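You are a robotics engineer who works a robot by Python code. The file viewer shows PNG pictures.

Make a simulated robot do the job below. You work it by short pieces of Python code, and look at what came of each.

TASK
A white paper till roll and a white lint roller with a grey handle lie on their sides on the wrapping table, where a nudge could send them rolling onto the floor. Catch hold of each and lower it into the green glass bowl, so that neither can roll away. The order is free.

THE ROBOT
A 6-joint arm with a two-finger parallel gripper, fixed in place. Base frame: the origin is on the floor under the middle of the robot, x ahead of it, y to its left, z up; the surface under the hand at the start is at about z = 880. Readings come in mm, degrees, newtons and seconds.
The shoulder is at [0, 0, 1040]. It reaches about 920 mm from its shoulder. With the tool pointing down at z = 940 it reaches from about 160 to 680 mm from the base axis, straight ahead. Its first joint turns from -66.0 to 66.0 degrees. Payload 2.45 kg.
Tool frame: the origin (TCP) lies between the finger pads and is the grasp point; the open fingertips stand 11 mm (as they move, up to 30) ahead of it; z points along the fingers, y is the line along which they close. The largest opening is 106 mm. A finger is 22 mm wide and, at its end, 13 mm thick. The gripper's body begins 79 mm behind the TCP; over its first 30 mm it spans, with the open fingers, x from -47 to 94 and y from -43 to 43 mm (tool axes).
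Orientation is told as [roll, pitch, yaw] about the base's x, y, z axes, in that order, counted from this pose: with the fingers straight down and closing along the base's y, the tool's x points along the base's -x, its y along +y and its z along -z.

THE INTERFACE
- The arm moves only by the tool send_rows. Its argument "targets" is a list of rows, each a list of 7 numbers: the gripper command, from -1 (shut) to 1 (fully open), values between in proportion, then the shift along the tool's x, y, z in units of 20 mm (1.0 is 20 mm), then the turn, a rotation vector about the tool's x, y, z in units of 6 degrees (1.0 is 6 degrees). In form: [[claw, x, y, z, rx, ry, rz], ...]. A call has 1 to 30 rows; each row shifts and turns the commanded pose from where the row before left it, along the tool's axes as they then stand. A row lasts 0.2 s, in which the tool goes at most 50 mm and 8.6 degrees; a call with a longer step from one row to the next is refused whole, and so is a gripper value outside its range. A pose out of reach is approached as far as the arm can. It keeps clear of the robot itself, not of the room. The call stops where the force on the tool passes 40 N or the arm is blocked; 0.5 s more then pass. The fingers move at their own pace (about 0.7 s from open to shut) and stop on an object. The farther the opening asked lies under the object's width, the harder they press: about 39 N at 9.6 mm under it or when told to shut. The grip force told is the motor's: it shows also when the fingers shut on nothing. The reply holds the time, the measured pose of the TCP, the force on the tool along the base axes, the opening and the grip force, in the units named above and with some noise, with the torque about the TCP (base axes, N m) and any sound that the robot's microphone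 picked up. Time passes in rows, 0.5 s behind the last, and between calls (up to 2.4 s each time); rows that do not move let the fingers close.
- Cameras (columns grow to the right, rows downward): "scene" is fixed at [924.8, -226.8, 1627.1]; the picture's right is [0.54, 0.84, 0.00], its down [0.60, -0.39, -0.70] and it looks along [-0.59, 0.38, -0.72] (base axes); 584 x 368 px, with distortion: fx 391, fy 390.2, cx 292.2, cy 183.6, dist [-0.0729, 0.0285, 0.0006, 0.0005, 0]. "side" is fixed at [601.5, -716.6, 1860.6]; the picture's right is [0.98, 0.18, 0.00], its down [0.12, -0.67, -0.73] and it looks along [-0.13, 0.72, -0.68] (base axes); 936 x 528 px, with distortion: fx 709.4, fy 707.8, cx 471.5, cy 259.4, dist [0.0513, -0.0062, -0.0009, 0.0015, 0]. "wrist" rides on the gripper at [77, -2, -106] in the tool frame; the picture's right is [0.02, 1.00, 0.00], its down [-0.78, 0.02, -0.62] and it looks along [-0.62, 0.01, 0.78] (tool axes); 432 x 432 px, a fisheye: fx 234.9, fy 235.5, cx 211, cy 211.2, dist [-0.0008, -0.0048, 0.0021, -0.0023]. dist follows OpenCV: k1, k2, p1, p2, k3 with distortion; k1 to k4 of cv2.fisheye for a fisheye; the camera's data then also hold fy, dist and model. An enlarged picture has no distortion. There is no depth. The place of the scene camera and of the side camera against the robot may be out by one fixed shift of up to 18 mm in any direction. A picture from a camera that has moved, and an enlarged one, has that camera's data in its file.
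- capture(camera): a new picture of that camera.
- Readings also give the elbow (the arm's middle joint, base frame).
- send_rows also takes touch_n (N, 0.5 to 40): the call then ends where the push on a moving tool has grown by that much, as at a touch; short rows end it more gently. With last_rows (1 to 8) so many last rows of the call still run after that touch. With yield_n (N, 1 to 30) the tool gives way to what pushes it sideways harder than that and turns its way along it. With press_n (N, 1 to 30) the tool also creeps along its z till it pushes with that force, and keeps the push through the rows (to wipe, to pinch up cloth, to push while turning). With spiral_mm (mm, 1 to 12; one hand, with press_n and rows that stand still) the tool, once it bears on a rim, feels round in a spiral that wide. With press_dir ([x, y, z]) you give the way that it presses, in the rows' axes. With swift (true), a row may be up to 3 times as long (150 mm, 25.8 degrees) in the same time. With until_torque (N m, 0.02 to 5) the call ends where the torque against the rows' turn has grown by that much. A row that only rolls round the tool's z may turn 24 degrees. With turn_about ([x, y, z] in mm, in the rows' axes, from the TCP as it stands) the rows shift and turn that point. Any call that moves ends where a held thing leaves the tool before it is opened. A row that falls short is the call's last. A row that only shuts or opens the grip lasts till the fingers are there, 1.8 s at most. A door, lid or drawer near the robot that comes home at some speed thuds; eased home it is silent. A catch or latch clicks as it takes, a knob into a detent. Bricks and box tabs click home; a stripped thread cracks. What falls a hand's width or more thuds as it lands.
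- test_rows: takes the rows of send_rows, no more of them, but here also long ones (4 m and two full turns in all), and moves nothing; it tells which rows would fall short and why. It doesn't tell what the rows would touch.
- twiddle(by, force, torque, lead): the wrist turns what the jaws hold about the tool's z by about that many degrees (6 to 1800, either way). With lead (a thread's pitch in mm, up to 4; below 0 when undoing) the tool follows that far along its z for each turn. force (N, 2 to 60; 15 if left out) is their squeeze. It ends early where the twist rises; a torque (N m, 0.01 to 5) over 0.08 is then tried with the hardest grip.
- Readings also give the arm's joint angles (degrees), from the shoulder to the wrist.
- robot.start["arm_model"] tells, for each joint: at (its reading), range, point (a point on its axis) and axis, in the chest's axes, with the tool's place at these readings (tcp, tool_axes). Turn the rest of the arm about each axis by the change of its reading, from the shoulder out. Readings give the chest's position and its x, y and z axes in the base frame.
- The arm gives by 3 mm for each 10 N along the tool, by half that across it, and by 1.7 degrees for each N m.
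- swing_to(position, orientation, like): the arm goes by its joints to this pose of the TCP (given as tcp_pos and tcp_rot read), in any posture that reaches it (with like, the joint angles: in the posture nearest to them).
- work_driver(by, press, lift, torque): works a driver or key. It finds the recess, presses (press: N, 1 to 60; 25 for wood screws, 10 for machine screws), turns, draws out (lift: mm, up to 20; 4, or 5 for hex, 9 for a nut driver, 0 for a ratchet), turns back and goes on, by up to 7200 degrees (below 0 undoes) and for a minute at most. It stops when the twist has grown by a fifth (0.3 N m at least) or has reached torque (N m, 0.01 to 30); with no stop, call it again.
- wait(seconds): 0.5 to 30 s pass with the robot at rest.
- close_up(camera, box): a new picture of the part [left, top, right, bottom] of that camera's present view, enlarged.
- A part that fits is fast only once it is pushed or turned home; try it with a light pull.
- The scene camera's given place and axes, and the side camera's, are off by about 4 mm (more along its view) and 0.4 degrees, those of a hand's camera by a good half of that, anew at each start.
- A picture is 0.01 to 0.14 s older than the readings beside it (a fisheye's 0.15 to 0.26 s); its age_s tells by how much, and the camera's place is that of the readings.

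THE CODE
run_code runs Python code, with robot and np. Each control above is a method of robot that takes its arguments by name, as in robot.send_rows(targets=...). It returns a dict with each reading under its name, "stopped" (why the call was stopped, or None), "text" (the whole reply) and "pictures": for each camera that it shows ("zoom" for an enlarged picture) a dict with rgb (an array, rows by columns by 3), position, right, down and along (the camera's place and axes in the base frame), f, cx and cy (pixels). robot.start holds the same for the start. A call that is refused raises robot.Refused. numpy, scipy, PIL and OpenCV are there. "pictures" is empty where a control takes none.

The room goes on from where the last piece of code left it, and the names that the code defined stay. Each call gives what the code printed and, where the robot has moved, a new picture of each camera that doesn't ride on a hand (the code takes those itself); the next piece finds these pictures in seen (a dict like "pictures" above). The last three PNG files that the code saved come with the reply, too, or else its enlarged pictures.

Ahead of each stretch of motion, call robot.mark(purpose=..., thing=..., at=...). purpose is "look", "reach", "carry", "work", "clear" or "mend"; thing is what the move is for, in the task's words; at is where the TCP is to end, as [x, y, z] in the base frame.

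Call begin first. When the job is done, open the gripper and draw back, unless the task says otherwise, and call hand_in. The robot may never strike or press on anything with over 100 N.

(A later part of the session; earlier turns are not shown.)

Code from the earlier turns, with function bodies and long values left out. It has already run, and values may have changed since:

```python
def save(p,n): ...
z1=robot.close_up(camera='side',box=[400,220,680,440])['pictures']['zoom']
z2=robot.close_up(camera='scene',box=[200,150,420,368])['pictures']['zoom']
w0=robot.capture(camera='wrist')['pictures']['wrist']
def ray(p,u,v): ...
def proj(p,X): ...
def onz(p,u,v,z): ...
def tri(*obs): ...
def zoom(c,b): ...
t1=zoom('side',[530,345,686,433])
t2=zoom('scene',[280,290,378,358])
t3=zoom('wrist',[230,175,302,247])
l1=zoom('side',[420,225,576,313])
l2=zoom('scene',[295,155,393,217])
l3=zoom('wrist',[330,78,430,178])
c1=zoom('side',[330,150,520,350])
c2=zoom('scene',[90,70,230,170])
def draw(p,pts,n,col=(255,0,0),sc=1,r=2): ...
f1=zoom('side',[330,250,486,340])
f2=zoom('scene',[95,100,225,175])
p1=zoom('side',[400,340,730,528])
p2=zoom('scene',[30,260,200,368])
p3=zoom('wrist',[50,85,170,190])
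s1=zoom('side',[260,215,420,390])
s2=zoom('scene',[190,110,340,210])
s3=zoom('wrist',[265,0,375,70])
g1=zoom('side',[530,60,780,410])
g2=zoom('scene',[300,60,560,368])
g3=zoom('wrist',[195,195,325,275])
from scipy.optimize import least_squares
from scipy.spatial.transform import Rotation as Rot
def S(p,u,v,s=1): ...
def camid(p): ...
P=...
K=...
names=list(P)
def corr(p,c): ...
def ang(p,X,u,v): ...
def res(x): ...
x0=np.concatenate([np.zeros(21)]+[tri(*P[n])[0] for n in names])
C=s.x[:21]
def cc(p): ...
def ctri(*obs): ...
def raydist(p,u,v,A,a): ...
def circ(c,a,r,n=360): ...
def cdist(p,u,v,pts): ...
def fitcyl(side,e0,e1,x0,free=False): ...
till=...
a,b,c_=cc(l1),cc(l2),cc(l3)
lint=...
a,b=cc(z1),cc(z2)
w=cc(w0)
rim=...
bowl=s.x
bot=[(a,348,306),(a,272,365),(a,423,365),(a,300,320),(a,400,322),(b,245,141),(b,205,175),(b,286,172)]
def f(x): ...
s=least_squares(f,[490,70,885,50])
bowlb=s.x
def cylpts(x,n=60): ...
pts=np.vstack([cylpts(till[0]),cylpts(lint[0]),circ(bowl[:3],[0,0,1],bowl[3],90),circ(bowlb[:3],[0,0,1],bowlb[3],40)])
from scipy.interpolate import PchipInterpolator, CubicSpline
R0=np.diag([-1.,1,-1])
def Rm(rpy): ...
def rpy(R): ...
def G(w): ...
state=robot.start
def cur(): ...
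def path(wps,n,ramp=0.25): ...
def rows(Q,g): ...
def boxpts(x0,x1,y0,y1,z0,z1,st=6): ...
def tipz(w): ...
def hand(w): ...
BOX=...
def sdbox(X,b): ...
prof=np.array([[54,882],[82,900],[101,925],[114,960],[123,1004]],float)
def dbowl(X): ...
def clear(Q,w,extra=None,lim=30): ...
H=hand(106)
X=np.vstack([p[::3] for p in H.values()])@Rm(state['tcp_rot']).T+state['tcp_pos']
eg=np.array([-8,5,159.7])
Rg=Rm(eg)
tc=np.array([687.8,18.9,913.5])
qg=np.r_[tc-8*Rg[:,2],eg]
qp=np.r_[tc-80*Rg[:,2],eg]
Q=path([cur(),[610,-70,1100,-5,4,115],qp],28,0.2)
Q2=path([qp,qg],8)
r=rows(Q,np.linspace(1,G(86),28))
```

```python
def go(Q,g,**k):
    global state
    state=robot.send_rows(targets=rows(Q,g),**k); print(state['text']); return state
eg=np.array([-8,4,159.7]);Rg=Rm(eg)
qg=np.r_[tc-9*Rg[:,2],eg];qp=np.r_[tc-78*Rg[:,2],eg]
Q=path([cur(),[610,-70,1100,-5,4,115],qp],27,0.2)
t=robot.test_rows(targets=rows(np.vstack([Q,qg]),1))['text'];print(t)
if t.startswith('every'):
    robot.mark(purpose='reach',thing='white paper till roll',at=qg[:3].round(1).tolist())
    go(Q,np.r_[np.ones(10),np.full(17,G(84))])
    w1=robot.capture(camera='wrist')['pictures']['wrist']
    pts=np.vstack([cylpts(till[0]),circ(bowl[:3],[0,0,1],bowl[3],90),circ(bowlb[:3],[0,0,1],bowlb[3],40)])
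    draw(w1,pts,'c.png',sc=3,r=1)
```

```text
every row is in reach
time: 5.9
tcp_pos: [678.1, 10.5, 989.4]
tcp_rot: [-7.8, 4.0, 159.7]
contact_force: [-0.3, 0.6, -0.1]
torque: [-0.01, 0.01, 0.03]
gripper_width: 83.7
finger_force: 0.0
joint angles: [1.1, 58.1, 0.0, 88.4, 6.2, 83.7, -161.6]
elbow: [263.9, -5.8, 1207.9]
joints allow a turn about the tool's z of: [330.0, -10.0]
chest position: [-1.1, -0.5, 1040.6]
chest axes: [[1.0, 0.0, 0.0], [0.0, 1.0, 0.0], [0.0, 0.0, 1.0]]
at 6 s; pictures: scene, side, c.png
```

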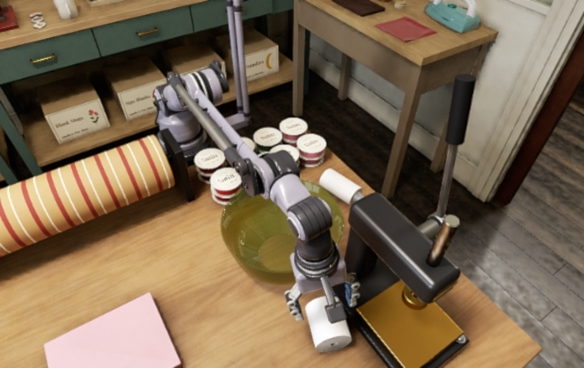

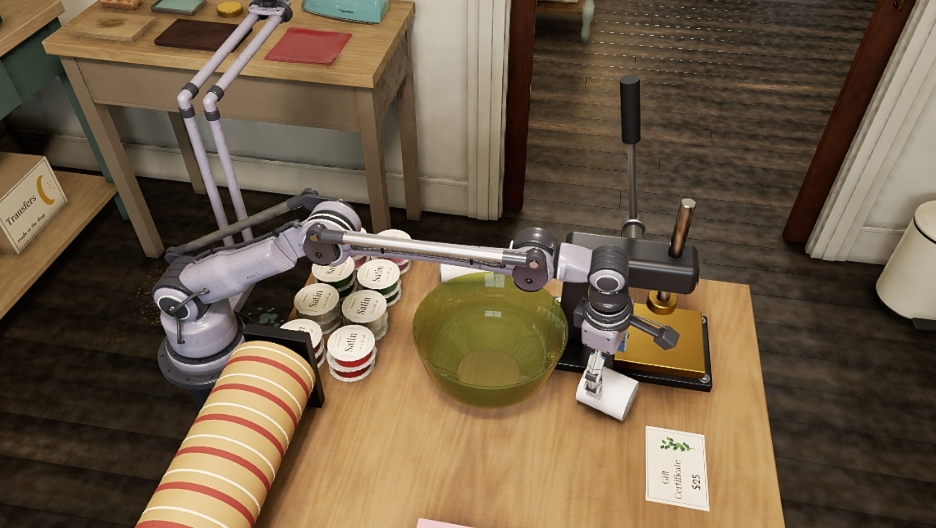

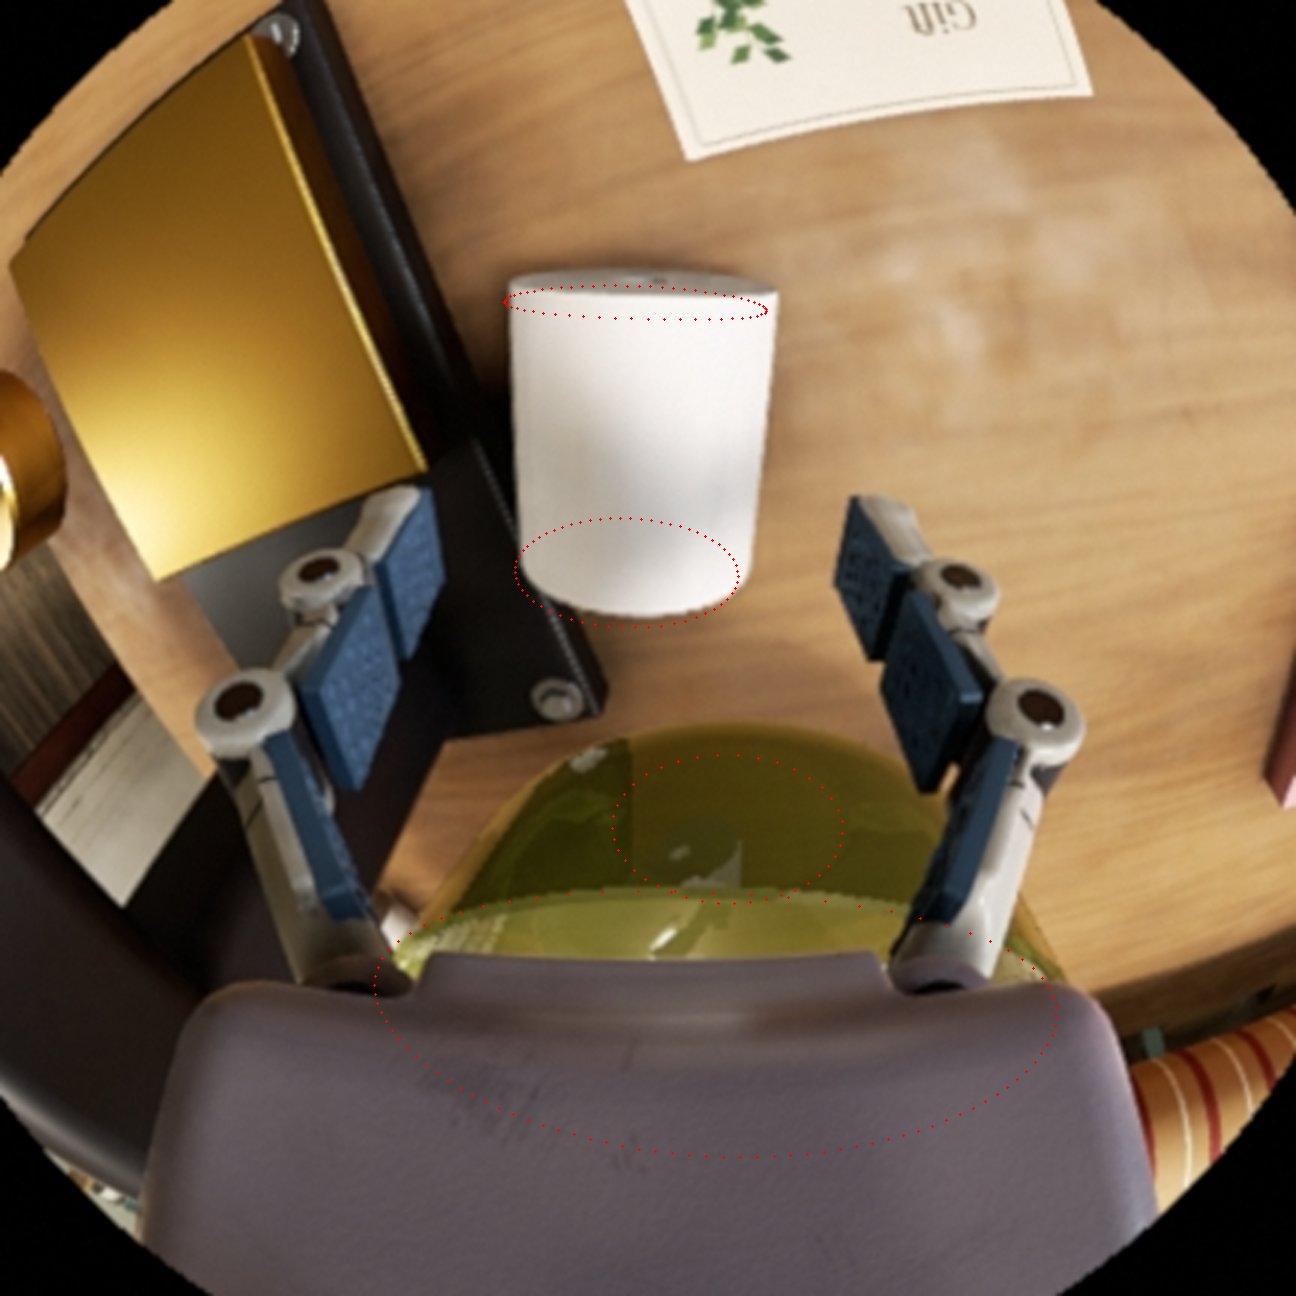

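```python
st1=state
rr=robot.capture(camera='wrist');w1b=rr['pictures']['wrist'];print(rr['text']);print(w1['position'],w1b['position'],w1['along'],w1b['along'])
h1=zoom('side',[520,325,700,427]);h2=zoom('scene',[270,262,380,358])
draw(h1,[[0,0,-5000]],'a.png',sc=2);draw(h2,[[0,0,-5000]],'b.png',sc=3);draw(w1b,[[0,0,-5000]],'c.png',sc=3,r=0)
```

```text
taken
[ 739.3  -26.  1099.8] [ 739.3  -26.  1099.8] [-0.5   0.28 -0.82] [-0.5   0.28 -0.82]
at 6 s; pictures: a.png, b.png, c.png
```

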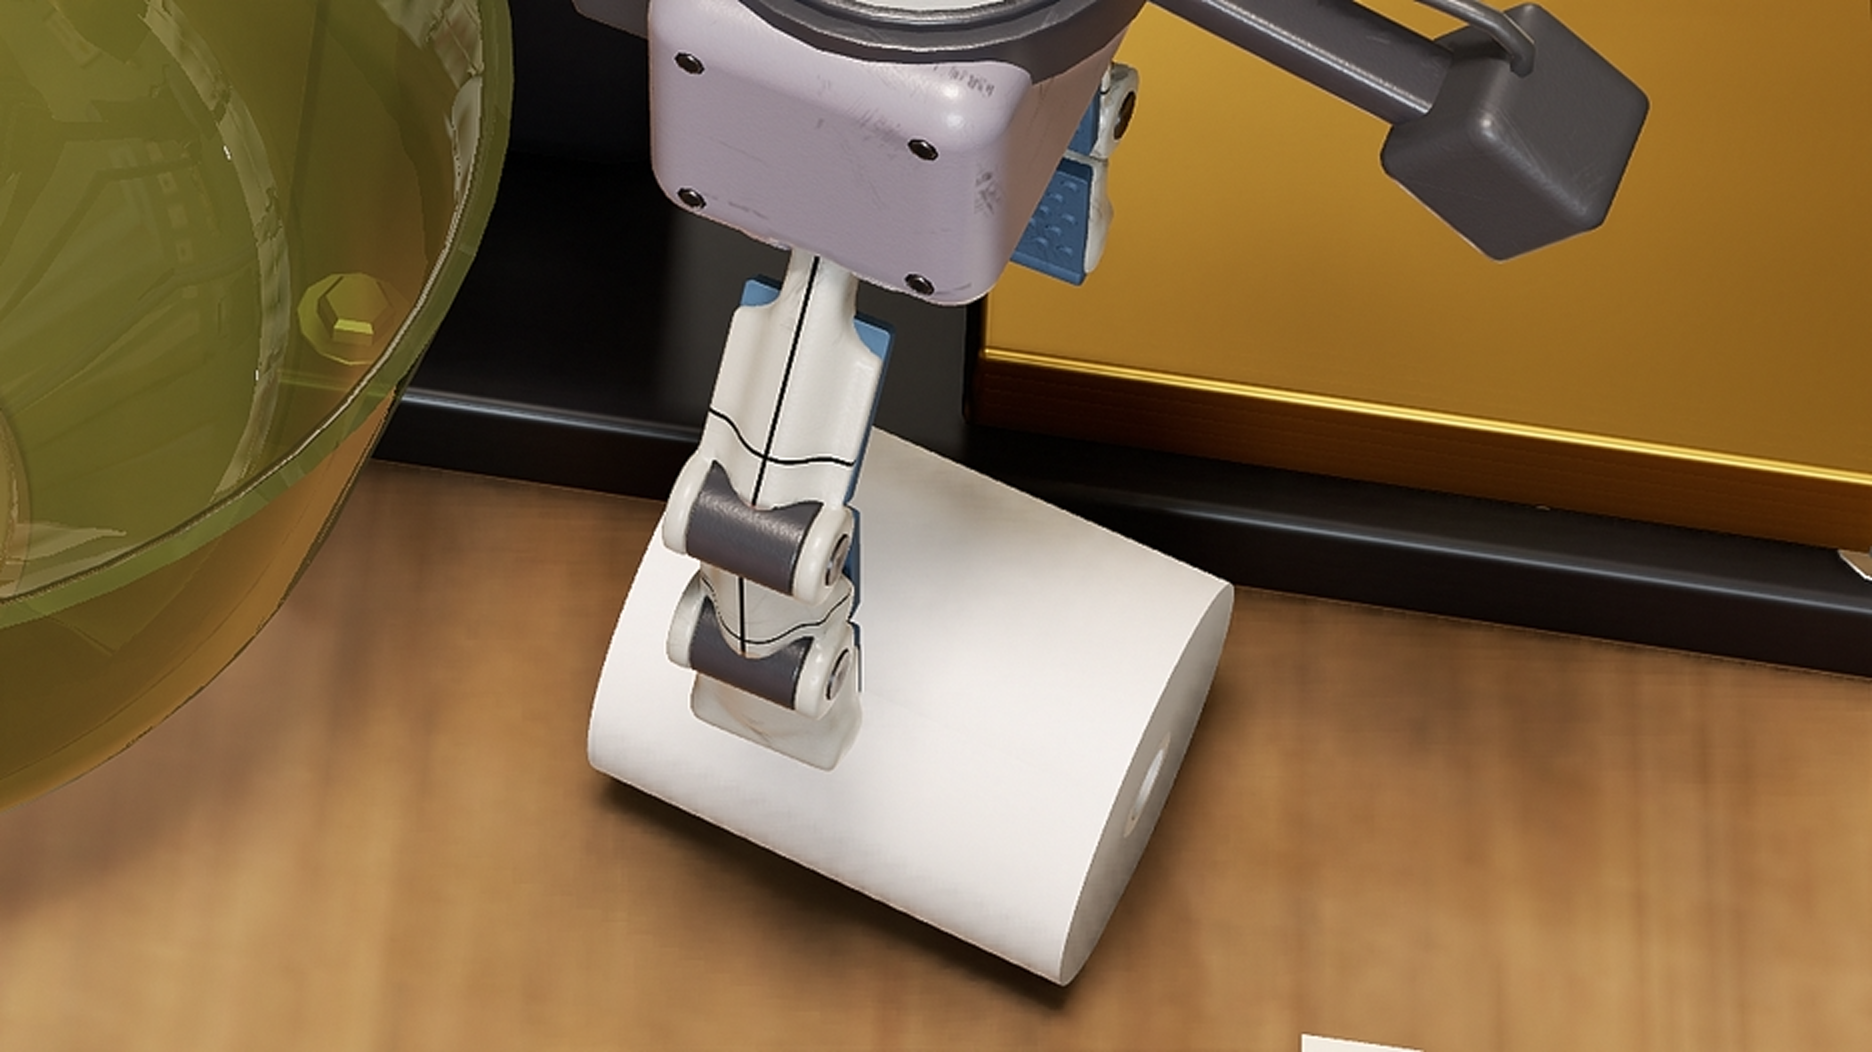

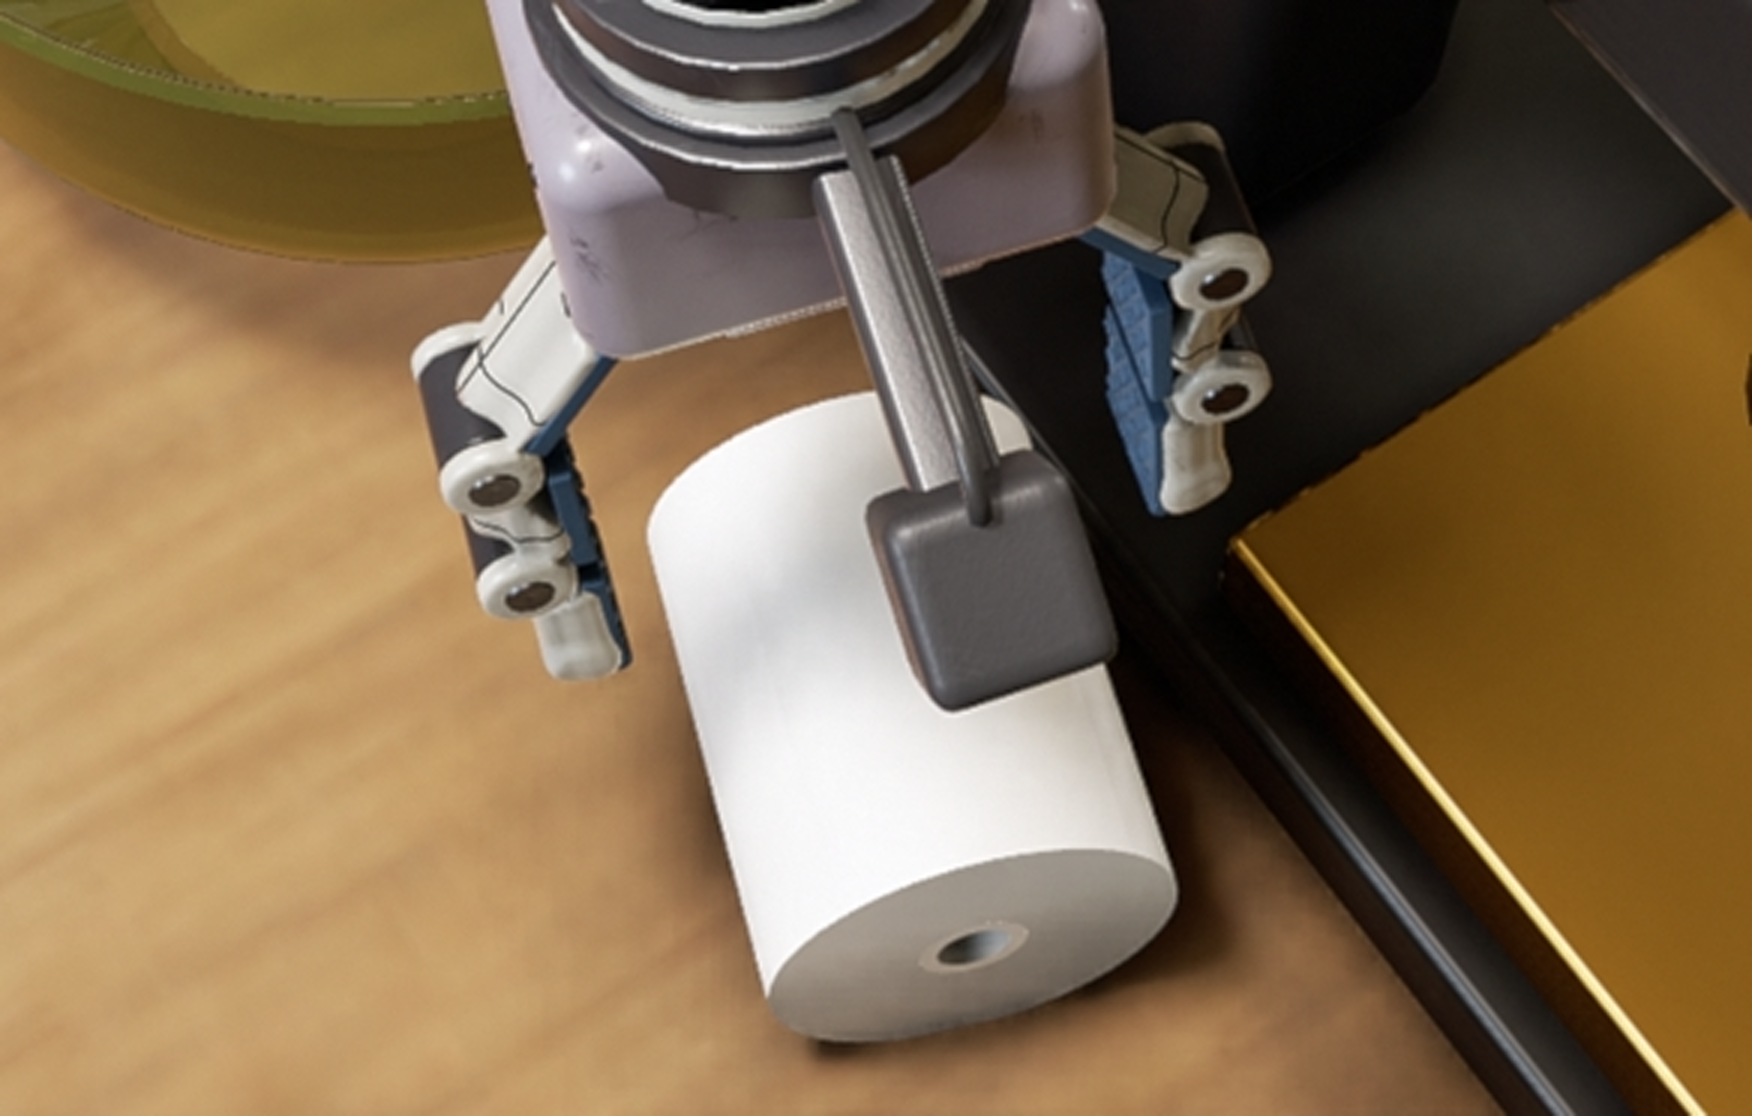

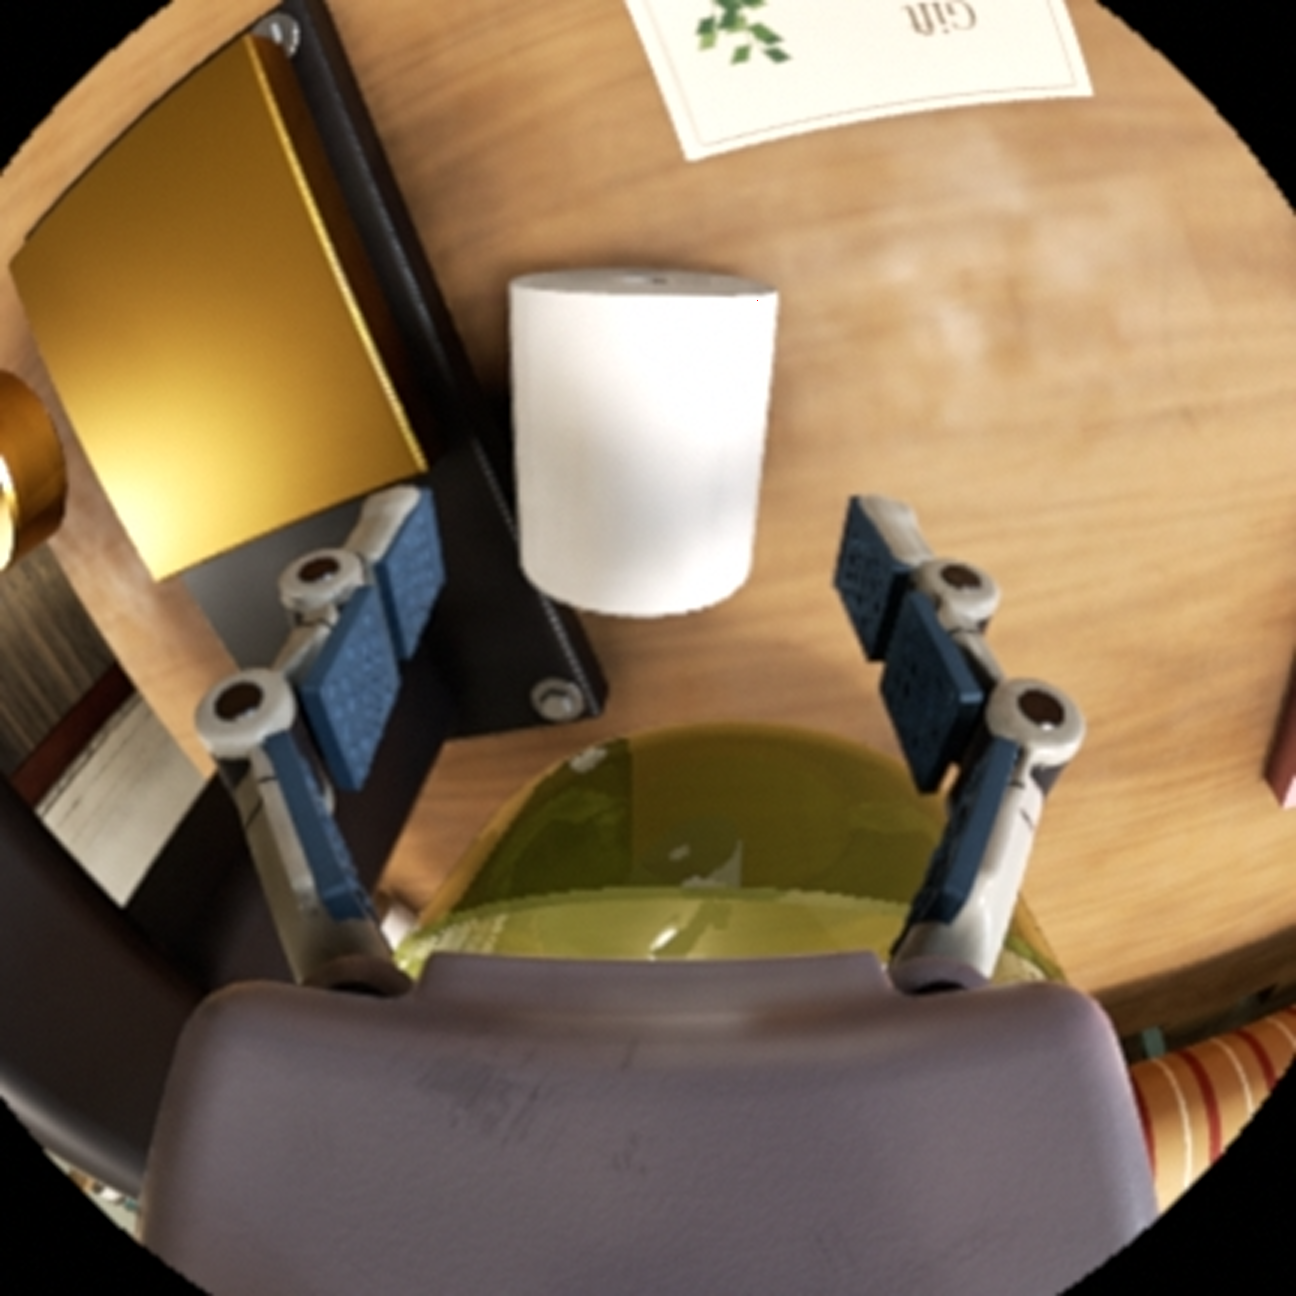

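```python
def corr(p,c):
    i=camid(p); q=dict(p)
    t=c[3+6*i:6+6*i]+(c[:3] if i<2 else 0); rv=np.radians(c[6+6*i:9+6*i])
    if i==2:
        B=np.array([p['right'],p['down'],p['along']]).T; t=B@t; rv=B@rv
    R=Rot.from_rotvec(rv).as_matrix()
    q['position']=p['position']+t
    for k in('right','down','along'): q[k]=R@p[k]
    return q
print(t3['along'],w0['along'])
for n,uv in {'card1':(689,162),'card4':(1094,96),'gold1':(427,470),'gold2':(249,34),'gold3':(8,265),'pink3':(1284,808)}.items(): P[n].append(S(w1b,*uv,3))
TP=[{1:[S(w1b,1042,710,3),S(h2,493,490,3),S(h1,838,560,2)],-1:[S(w1b,238,701,3),S(h2,1223,284,3)]},
{1:[S(w1b,961,578,3),S(h2,529,596,3),S(h1,838,678,2)],-1:[S(w1b,319,570,3),S(h2,1225,399,3),S(h1,1126,116,2)]},
{1:[S(w1b,851,497,3),S(h2,632,665,3)],-1:[S(w1b,431,490,3),S(h2,1153,515,3),S(h1,1083,284,2)]}]
R1=Rm(st1['tcp_rot']);T1=np.array(st1['tcp_pos'])
def res2(x):
    r=list(res(x[:-9]));c=x[:21]
    for tp,X in zip(TP,x[-9:].reshape(3,3)):
        for sg,obs in tp.items():
            Xw=R1@(X*[1,sg,1])+T1
            for p,u,v in obs: r+=list(ang(corr(p,c),Xw,u,v)/(0.001 if camid(p)<2 else 0.004))
    r.append((x[-3]-11)/0.5)
    return np.array(r)
x0=np.concatenate([np.zeros(21)]+[tri(*P[n])[0] for n in names]+[[14,52,-40,14,52,-10,11,42,20]])
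s=least_squares(res2,x0,loss='soft_l1');C=s.x[:21];print(s.cost,C[:3],C[3:].reshape(3,6),s.x[-9:])
for n in names: print(n,ctri(*P[n]))
a,b,c_,w=cc(t1),cc(t2),cc(t3),cc(w1b)
till=fitcyl([(a,379,99),(a,650,218),(a,281,325),(a,552,450),(b,164,100),(b,220,319),(b,341,50),(b,411,264),(c_,176,134),(c_,115,229),(c_,337,196),(c_,245,320),S(w,509,295,3),S(w,520,550,3),S(w,778,298,3),S(w,753,560,3)],
 [(a,379,99),(a,281,325),(a,318,190),(b,164,100),(b,250,37),(b,300,31),S(w,640,617,3)],
 [(a,650,218),(a,552,450),(a,593,320),(b,220,319),(b,411,264),(b,310,256),(b,320,329),(c_,160,308),(c_,220,328),S(w,640,295,3)],[690,20,913,-20,33,80,0])
print('till',till)
a,b,c_=cc(l1),cc(l2),cc(l3)
lint=fitcyl([(a,130,185),(a,433,177),(a,134,345),(b,213,82),(b,394,196),(b,150,180),(b,325,297),(c_,160,162),(c_,127,268),(c_,239,153),(c_,191,269)],
 [(a,128,186),(a,129,260),(a,133,345),(b,165,113),(b,145,160),(b,200,83),(c_,195,162)],
 [(a,434,177),(a,440,250),(b,394,196),(b,350,232),(b,328,275),(c_,160,277)],[420,275,906,10,26,100,0],free=True)
print('lint',lint)
a,b=cc(z1),cc(z2);w=cc(w0);w_=cc(w1b)
rim=[(a,350,124),(a,250,145),(a,180,203),(a,166,275),(a,537,260),(a,500,183),(a,440,141),(a,350,405),(a,250,383),(a,450,385),(b,240,44),(b,141,130),(b,348,120),(b,180,63),(b,310,63),(w,238.3,148),(w,312,74.5),(w,372,135),S(w_,660,885,3)]
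def f(x): return [np.linalg.norm(onz(p,u,v,x[2])[:2]-x[:2])-x[3] for p,u,v in rim]
s=least_squares(f,[490,70,1000,130]);bowl=s.x;print('rim',s.x,s.fun)
bot=[(a,348,306),(a,272,365),(a,423,365),(a,300,320),(a,400,322),(b,245,141),(b,205,175),(b,286,172)]
def f(x): return [np.linalg.norm(onz(p,u,v,x[2])[:2]-x[:2])-x[3] for p,u,v in bot]
s=least_squares(f,[490,70,885,50]);bowlb=s.x;print('bottom',s.x,s.fun)
sil=[S(w_,720,722,3),S(w_,600,742,3),S(w_,540,774,3),S(w_,490,828,3),S(w_,440,892,3),S(w_,830,736,3),S(w_,890,764,3),S(a,700,903,2),S(a,440,810,2),S(a,950,806,2),S(cc(h2),380,265,3),S(cc(h1),200,690,2),S(cc(h1),300,590,2)]
for z in range(880,1010,5):
    rs=np.array([np.linalg.norm(onz(p,u,v,z)[:2]-bowl[:2]) for p,u,v in sil]);print(z,rs.min().round(1),rs.round(0))
b1=zoom('side',[400,265,580,415]);draw(b1,[[0,0,-5000]],'a.png',sc=2)
```

```text
[ 0.62  0.01 -0.78] [ 0.62  0.01 -0.78]
256.07832927815116 [-1.39  6.28 -0.83] [[ 0.23 -1.73  2.64 -0.12  0.02  0.18]
 [-0.36  2.63 -2.82  0.31 -0.05 -0.01]
 [-1.25  1.58  4.07 -0.02 -0.19  0.26]] [ 12.64  55.55 -42.42  12.49  54.86  -9.99  11.16  42.52  20.77]
gold1 (array([696.8,  80.2, 918.2]), [np.float64(0.5), np.float64(0.4), np.float64(0.5), np.float64(0.1)])
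gold2 (array([844.1,  80.4, 919. ]), [np.float64(0.3), np.float64(0.8), np.float64(0.5)])
gold3 (array([844.2, 219.1, 918. ]), [np.float64(0.1), np.float64(0.3), np.float64(0.3)])
card1 (array([755.5, -15.5, 879.9]), [np.float64(0.2), np.float64(0.1), np.float64(0.3), np.float64(0.5)])
card2 (array([845.6, -15. , 880. ]), [np.float64(0.3), np.float64(0.3)])
card3 (array([ 845.4, -145.8,  880.1]), [np.float64(0.2), np.float64(0.2)])
card4 (array([ 755.9, -145.9,  879.6]), [np.float64(0.5), np.float64(0.1), np.float64(0.6)])
pink1 (array([ 436.6, -247.2,  903.6]), [np.float64(0.1), np.float64(0.2), np.float64(0.1)])
pink2 (array([ 437. , -454.6,  903.8]), [np.float64(0.2), np.float64(0.2)])
pink3 (array([ 575.9, -218.6,  952.2]), [np.float64(52.9), np.float64(15.4), np.float64(60.3)])
hole (array([560.5, 301.1, 916.7]), [np.float64(0.4), np.float64(0.4)])
red (array([253.9,  21.5, 933.2]), [np.float64(0.2), np.float64(0.1), np.float64(0.1)])
beige (array([250.7, 107.8, 933.1]), [np.float64(0.2), np.float64(0.3), np.float64(0.4)])
green (array([252.7, 192.5, 932.8]), [np.float64(0.3), np.float64(0.2), np.float64(0.3)])
beige2 (array([161. , 108.1, 933.4]), [np.float64(0.2), np.float64(0.1), np.float64(0.3)])
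green2 (array([163.7, 194.2, 933.3]), [np.float64(0.3), np.float64(0.1), np.float64(0.2)])
pk2 (array([161.8, 281.4, 932.8]), [np.float64(0.6), np.float64(0.2), np.float64(0.5)])
lever (array([ 653.3,  242.5, 1348.6]), [np.float64(0.4), np.float64(0.4)])
ram (array([ 760.8,  150.8, 1209.1]), [np.float64(0.3), np.float64(0.3)])
tcorner (array([947.4, 345.2, 880.2]), [np.float64(0.8), np.float64(0.8)])
till (array([688.79,  17.56, 912.26, -20.28,  34.13,  80.1 ,  -0.  ]), np.float64(0.689415427258055))
lint (array([407.9 , 267.03, 903.77,  13.18,  26.  , 100.3 ,  -0.08]), np.float64(0.6328450989850932))
rim [ 489.77   40.81 1004.18  125.26] [-0.48 -0.51  0.81 -0.68 -0.12 -0.66  0.84  0.02  1.11  0.1   1.96 -0.55  0.45  0.04 -0.49 -0.4  -1.04 -0.68  0.27]
bottom [490.11  40.44 884.24  54.52] [-0.34  0.3  -0.42 -0.92  0.64  0.63 -0.06  0.17]
880 66.3 [ 66.  79.  94. 123. 187.  71.  79.  73.  97.  95.  79.  90. 101.]
885 70.6 [ 71.  81.  94. 120. 180.  74.  81.  76.  98.  96.  81.  91. 101.]
890 74.9 [ 75.  83.  94. 117. 174.  77.  83.  80.  99.  97.  84.  92. 101.]
895 79.2 [ 79.  86.  95. 115. 167.  81.  85.  83. 100.  98.  87.  94. 102.]
900 83.6 [ 84.  89.  96. 112. 161.  85.  87.  87. 102.  99.  90.  95. 102.]
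905 87.9 [ 88.  92.  97. 110. 155.  88.  90.  90. 103. 100.  93.  97. 103.]
910 92.2 [ 92.  95.  98. 109. 150.  92.  92.  94. 105. 102.  96.  99. 104.]
915 95.4 [ 97.  98. 100. 108. 144.  96.  95.  97. 107. 103.  99. 100. 105.]
920 98.5 [101. 102. 102. 107. 139. 100.  99. 101. 109. 105. 101. 102. 106.]
925 101.8 [105. 105. 104. 107. 135. 104. 102. 104. 111. 106. 104. 104. 107.]
930 105.3 [109. 109. 107. 107. 131. 108. 105. 108. 113. 108. 107. 107. 108.]
935 107.3 [114. 113. 110. 107. 127. 112. 109. 111. 115. 110. 110. 109. 110.]
940 108.2 [118. 116. 113. 108. 124. 117. 113. 115. 117. 112. 113. 111. 111.]
945 109.6 [122. 120. 116. 110. 121. 121. 116. 118. 119. 114. 116. 113. 113.]
950 111.4 [127. 124. 119. 111. 119. 125. 120. 122. 121. 116. 119. 116. 115.]
955 113.5 [131. 128. 123. 114. 117. 129. 124. 125. 124. 119. 122. 118. 117.]
960 116.0 [135. 132. 126. 116. 116. 133. 128. 129. 126. 121. 124. 121. 119.]
965 115.8 [140. 136. 130. 119. 116. 138. 132. 132. 129. 123. 127. 124. 121.]
970 116.1 [144. 140. 134. 122. 116. 142. 137. 136. 131. 126. 130. 126. 123.]
975 117.0 [148. 145. 138. 125. 117. 146. 141. 139. 134. 128. 133. 129. 125.]
980 118.5 [153. 149. 142. 129. 119. 151. 145. 143. 137. 131. 136. 132. 127.]
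985 120.6 [157. 153. 146. 133. 121. 155. 149. 146. 139. 134. 139. 135. 130.]
990 123.3 [161. 157. 151. 137. 123. 159. 154. 150. 142. 136. 142. 138. 132.]
995 126.5 [166. 162. 155. 142. 127. 164. 158. 153. 145. 139. 144. 141. 135.]
1000 130.2 [170. 166. 159. 146. 130. 168. 163. 157. 148. 142. 147. 143. 137.]
1005 134.4 [175. 171. 164. 151. 134. 172. 167. 160. 151. 145. 150. 146. 140.]
at 6 s; pictures: a.png
```

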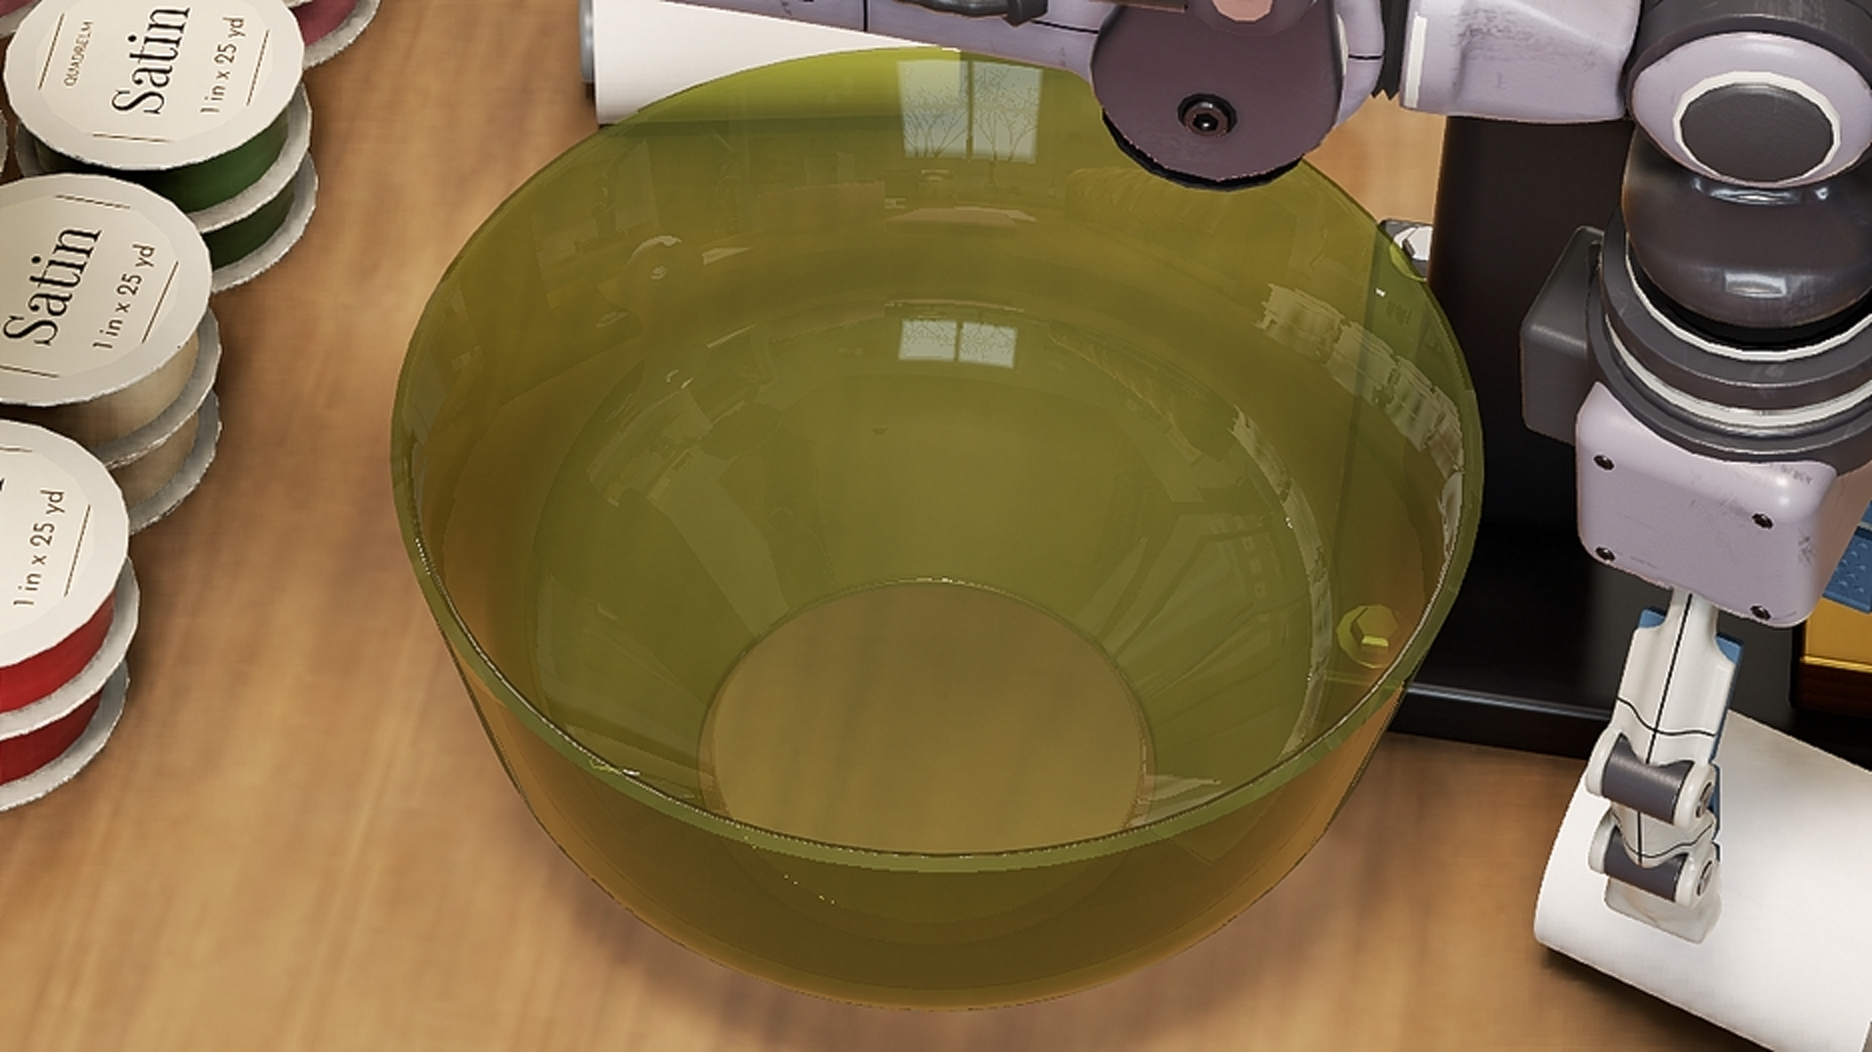

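```python
P['pink3'].pop()
x0=np.concatenate([np.zeros(21)]+[tri(*P[n])[0] for n in names]+[[14,52,-40,14,52,-10,11,42,20]])
s=least_squares(res2,x0,loss='soft_l1');C=s.x[:21];print(s.cost,ctri(*P['gold1']),ctri(*P['hole']))
tc=np.array([689.3,17.4,912.5])
qg=np.r_[tc-9.5*Rg[:,2],eg]
BOX['gold']=(696,845,79.5,220,870,919);BOX['base']=(581,861,71.5,229,870,900)
prof=np.array([[54,881],[89,911],[104,935],[113,968],[123,1004]],float);BC=np.array([489.9,40.6])
def dbowl(X):
    r=np.hypot(X[:,0]-BC[0],X[:,1]-BC[1]);p=np.stack([r,X[:,2]],1);o=[]
    pr=np.vstack([[0,prof[0,1]],prof])
    for a,b in zip(pr[:-1],pr[1:]):
        t=np.clip((p-a)@(b-a)/((b-a)@(b-a)),0,1);o.append(np.linalg.norm(p-a-t[:,None]*(b-a),axis=1))
    return np.min(o,0)-2.2
Q=path([cur(),qg],9,0.35);cl=clear(Q,84);print(qg,cl)
if min(v[0] for v in cl.values())>3:
    go(Q,G(84))
    if state['stopped'] is None and np.linalg.norm(state['contact_force'])<3:
        state=robot.send_rows(targets=[[G(57),0,0,0,0,0,0]]*2);print(state['text'])
    w2=robot.capture(camera='wrist')['pictures']['wrist'];draw(cc(w2),cylpts(till[0]),'c.png',sc=2,r=1)
    h1_=zoom('side',[520,325,700,427]);save(h1_,'a.png')
```

```text
9.482985731221799 (array([696.8,  80. , 918.5]), [np.float64(0.6), np.float64(0.6), np.float64(0.7), np.float64(0.1)]) (array([560.7, 300.3, 917.4]), [np.float64(0.3), np.float64(0.3)])
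[688.23  16.39 921.88  -8.     4.   159.7 ] {('fing', 'gold'): (4.9, 9), ('body', 'bowl'): (11.8, 7), ('fing', 'base'): (8.2, 9), ('fing', 'table'): (13.1, 9), ('knuck', 'gold'): (14.0, 9)}
time: 8.1
tcp_pos: [689.1, 17.1, 920.5]
tcp_rot: [-8.3, 4.1, 159.7]
contact_force: [-0.3, 0.4, 0.7]
torque: [-0.01, 0.0, 0.0]
gripper_width: 83.7
finger_force: 0.1
joint angles: [0.8, 62.6, 0.0, 97.8, 6.6, 83.4, -161.2]
elbow: [280.0, -6.3, 1184.9]
joints allow a turn about the tool's z of: [330.0, -10.0]
chest position: [-1.1, -0.5, 1040.6]
chest axes: [[1.0, 0.0, 0.0], [0.0, 1.0, 0.0], [0.0, 0.0, 1.0]]
time: 8.8
tcp_pos: [688.4, 17.2, 921.8]
tcp_rot: [-8.3, 4.1, 159.7]
contact_force: [0.0, 0.8, -0.2]
mean force: [0.1, 0.14, -0.17]
torque: [0.01, 0.0, -0.06]
gripper_width: 66.7
finger_force: 35.6
joint angles: [0.8, 62.6, 0.0, 97.7, 6.6, 83.4, -161.2]
elbow: [277.0, -2.2, 1182.5]
joints allow a turn about the tool's z of: [330.0, -10.0]
chest position: [-1.1, -0.5, 1040.6]
chest axes: [[1.0, 0.0, 0.0], [0.0, 1.0, 0.0], [0.0, 0.0, 1.0]]
at 9 s; pictures: scene, side, c.png, a.png
```

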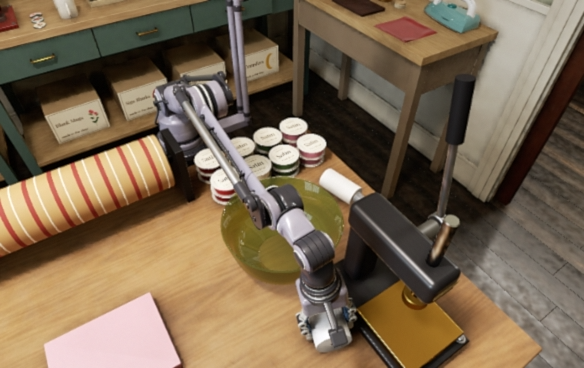

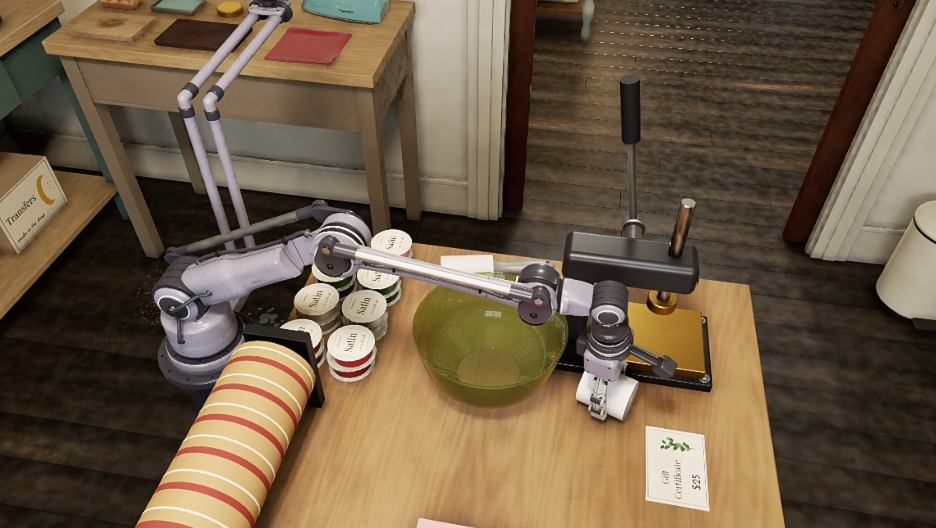

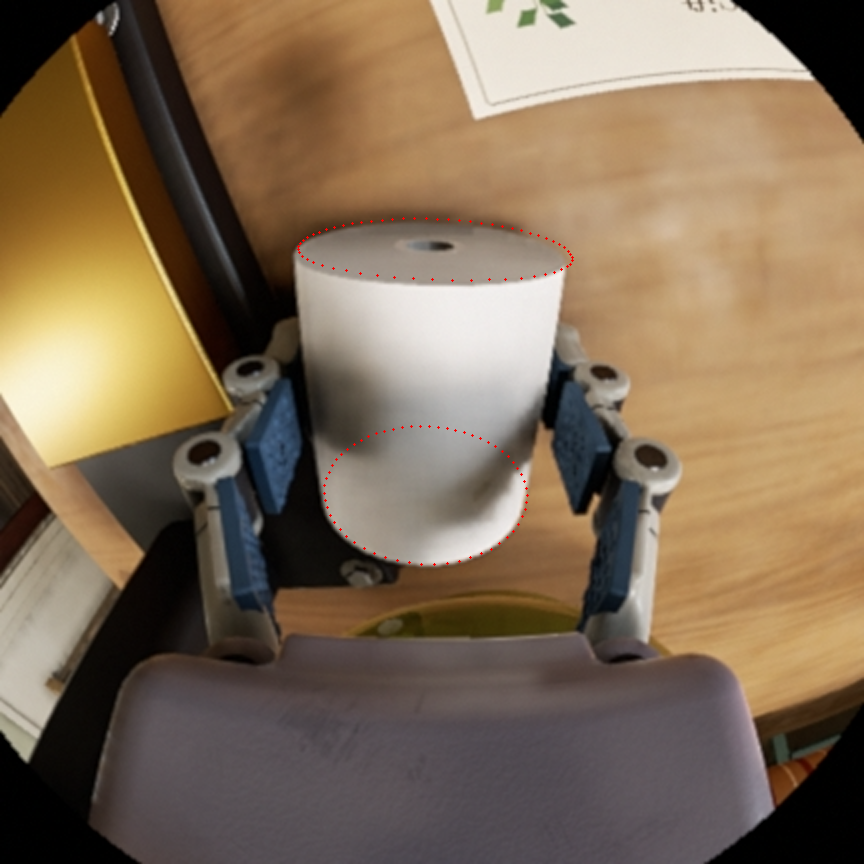

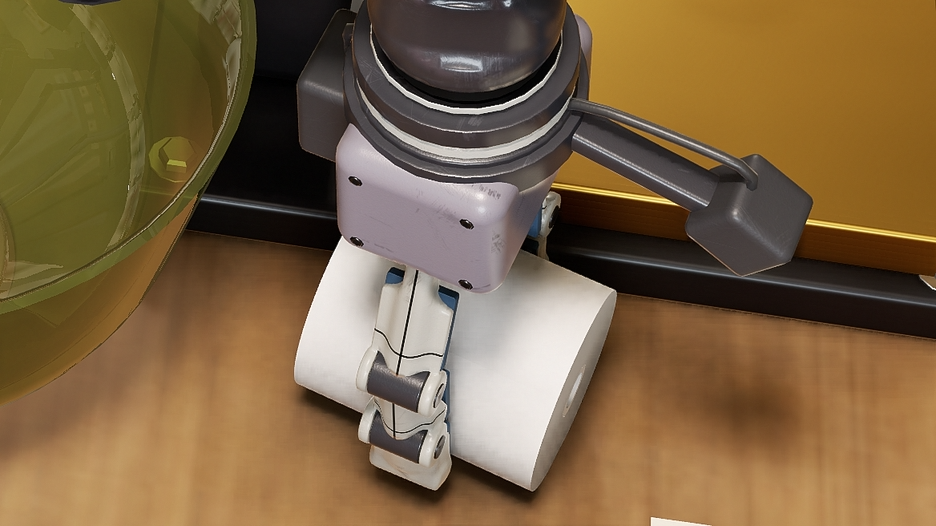

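```python
from scipy.optimize import minimize
inner=np.array([[0,883],[53.5,883],[87.3,912.5],[102,936],[111,968.5],[120.8,1004]])
def din(X):
    r=np.hypot(X[:,0]-BC[0],X[:,1]-BC[1]);p=np.stack([r,X[:,2]],1);o=[]
    for a,b in zip(inner[:-1],inner[1:]):
        t=(b-a)/np.linalg.norm(b-a);o.append((p-a)@np.array([-t[1],t[0]]))
    return np.maximum(np.min(o,0),X[:,2]-1004)
def ax(yaw,pt=0):
    y,p=np.radians([yaw,pt]);return np.array([np.cos(y)*np.cos(p),np.sin(y)*np.cos(p),np.sin(p)])
def sdcyl(X,c,a,r,L):
    d=X-c;s=d@a;q=np.stack([np.linalg.norm(d-np.outer(s,a),axis=1)-r,np.abs(s)-L/2],1)
    return np.linalg.norm(np.maximum(q,0),axis=1)+np.minimum(q.max(1),0)
# handle profile
A=lint[0][:3];a_=ax(lint[0][3])
for u,v in [(445,211),(470,217),(500,221),(530,221),(580,216),(650,210),(700,208),(760,209),(790,218),(530,283),(580,286),(650,288),(700,287),(760,280)]:
    o,d=ray(cc(l1),u,v);M=np.stack([d,-a_],1);t=np.linalg.lstsq(M,A-o,rcond=None)[0];print((round(t[1]),round(float(raydist(cc(l1),u,v,A,a_)),1)),end=' ')
print()
LP=[(-54,14),(-50,26),(-38,26),(-25,26),(-12,26),(0,26),(12,26),(25,26),(38,26),(50,26),(52,14),(70,10.5),(90,11),(110,12.5),(130,13),(150,12.5),(160,11.5),(166,9.5),(170,5.5),(171.5,1)]
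def lpts(c,a,n=48): return [circ(c+s*a,a,r,n) for s,r in LP]
yaw=-20.3;at=ax(yaw);nt=ax(yaw+90)
for al,off in[(0,0),(0,15),(0,20),(0,25),(5,15),(8,10),(-5,15)]:
    ct=np.r_[BC,917.2]+off*nt+al*at
    X=np.vstack([circ(ct+s*40*at,at,34.1) for s in(-1,1)]);X=X[X[:,2]>884]
    print('till',al,off,din(X).min().round(1))
    for th in(8,12,16,20,24):
        def con(x):
            L=lpts(x[:3],ax(x[3],th),90)
            return np.array([din(p).min() for p in L]+[sdcyl(p,ct,at,34.1,80).min() for p in L])
        x0=np.r_[np.r_[BC,975]-45*at-25*nt,yaw]
        s=minimize(lambda x:x[2],x0,constraints={'type':'ineq','fun':con},bounds=[(None,None)]*3+[(yaw-35,yaw+35)],method='SLSQP')
        c=s.x[:3]-np.r_[BC,0];print('   ',th,round(c@at,1),round(c@nt,1),round(c[2],1),'com z',round(c[2]+25*np.sin(np.radians(th)),1),'dyaw',round(s.x[3]-yaw,1),'end z',round(c[2]+171*np.sin(np.radians(th))),[('b' if i<20 else 't',LP[i%20][0]) for i in np.where(con(s.x)<0.2)[0]])
```

```text
(53, 14.5) (62, 12.3) (71, 10.6) (81, 10.3) (98, 11.4) (121, 12.7) (137, 12.8) (157, 11.8) (167, 8.6) (81, 10.0) (97, 11.5) (120, 12.9) (136, 13.1) (156, 11.5) 
till 0 0 1.1
    8 -38.8 -37.0 970.0 com z 973.5 dyaw 35.0 end z 994 [('b', -54), ('b', 170), ('t', 38)]
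    12 -47.2 -24.5 974.0 com z 979.2 dyaw 1.4 end z 1010 [('b', 170)]
    16 -41.7 -31.8 967.4 com z 974.3 dyaw 0.8 end z 1015 [('b', -50), ('b', 160), ('b', 166), ('t', 0)]
    20 -38.2 -36.7 962.8 com z 971.4 dyaw -6.9 end z 1021 [('b', -50), ('b', 150), ('t', -12), ('t', 0)]
    24 -48.3 -29.9 962.3 com z 972.5 dyaw -35.0 end z 1032 [('b', -50), ('t', -12), ('t', 0)]
till 0 15 1.1
    8 -43.4 -31.0 967.7 com z 971.2 dyaw 35.0 end z 991 [('b', -54), ('b', 170), ('t', 50)]
    12 -47.2 -24.5 974.0 com z 979.2 dyaw 1.4 end z 1010 [('b', 170)]
    16 -45.0 -23.8 962.4 com z 969.3 dyaw 1.0 end z 1010 [('b', -50), ('b', 166), ('b', 170), ('t', 0)]
    20 -38.0 -30.0 956.1 com z 964.7 dyaw 1.6 end z 1015 [('b', -50), ('b', 160), ('b', 166), ('t', 0)]
    24 -21.7 -37.4 948.0 com z 958.1 dyaw 21.6 end z 1018 [('b', -50), ('b', 160), ('t', 12), ('t', 25)]
till 0 20 1.1
    8 -51.8 -12.8 967.6 com z 971.1 dyaw 13.9 end z 991 [('b', -54), ('b', 170), ('t', 12), ('t', 25)]
    12 -47.2 -24.5 974.0 com z 979.2 dyaw 1.4 end z 1010 [('b', 170)]
    16 -45.0 -23.7 962.4 com z 969.3 dyaw 1.0 end z 1010 [('b', -50), ('b', 166), ('b', 170)]
    20 -41.2 -24.9 956.1 com z 964.7 dyaw -0.0 end z 1015 [('b', -50), ('b', 166), ('t', 0)]
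    24 -29.6 -34.5 949.4 com z 959.6 dyaw -1.1 end z 1019 [('b', -50), ('b', 150), ('b', 160)]
till 0 25 0.5
    8 -51.8 -12.7 967.6 com z 971.1 dyaw 13.8 end z 991 [('b', -54), ('b', 170)]
    12 -47.2 -24.5 974.0 com z 979.2 dyaw 1.4 end z 1010 [('b', 170)]
    16 -45.0 -23.7 962.4 com z 969.3 dyaw 1.0 end z 1010 [('b', -50), ('b', 166), ('b', 170)]
    20 -37.5 -24.8 951.0 com z 959.6 dyaw 10.4 end z 1010 [('b', -50), ('b', 166), ('b', 170), ('t', 0)]
    24 -26.0 -29.4 945.2 com z 955.3 dyaw 20.4 end z 1015 [('b', -50), ('b', 166), ('t', 25)]
till 5 15 1.1
    8 -43.4 -31.0 967.7 com z 971.2 dyaw 35.0 end z 991 [('b', -54), ('b', 170), ('t', 50)]
    12 -47.2 -24.5 974.0 com z 979.2 dyaw 1.4 end z 1010 [('b', 170)]
    16 -45.0 -23.7 962.4 com z 969.3 dyaw 1.0 end z 1010 [('b', -50), ('b', 166), ('b', 170)]
    20 -28.2 -36.3 952.7 com z 961.2 dyaw 26.3 end z 1011 [('b', -50), ('b', 166), ('t', 25), ('t', 38)]
    24 -21.7 -37.4 948.0 com z 958.1 dyaw 21.6 end z 1018 [('b', -50), ('b', 160), ('t', 12), ('t', 25)]
till 8 10 1.1
    8 -41.4 -33.6 968.4 com z 971.8 dyaw 35.0 end z 992 [('b', -54), ('b', 170), ('t', 50)]
    12 -47.2 -24.5 974.0 com z 979.2 dyaw 1.4 end z 1010 [('b', 170)]
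    16 -44.2 -25.1 962.4 com z 969.3 dyaw 2.7 end z 1010 [('b', -50), ('b', 166), ('b', 170), ('t', 12)]
    20 -40.9 -27.7 957.6 com z 966.1 dyaw -4.0 end z 1016 [('b', -50), ('b', 160), ('t', 0), ('t', 12)]
    24 -45.1 -20.7 957.4 com z 967.5 dyaw -18.8 end z 1027 [('b', -50), ('t', 0), ('t', 12)]
till -5 15 1.1
    8 -43.4 -31.0 967.7 com z 971.2 dyaw 35.0 end z 991 [('b', -54), ('b', 170), ('t', 50)]
    12 -47.2 -24.5 974.0 com z 979.2 dyaw 1.4 end z 1010 [('b', 170)]
    16 -45.0 -23.8 962.4 com z 969.3 dyaw 1.0 end z 1010 [('b', -50), ('b', 166), ('b', 170), ('t', 0)]
    20 -28.2 -36.3 952.7 com z 961.2 dyaw 26.3 end z 1011 [('b', -50), ('b', 166), ('t', 25), ('t', 38)]
    24 -21.7 -37.4 948.0 com z 958.1 dyaw 21.6 end z 1018 [('b', -50), ('b', 160), ('t', 12), ('t', 25)]
at 9 s; pictures: none, as the robot has not moved
```

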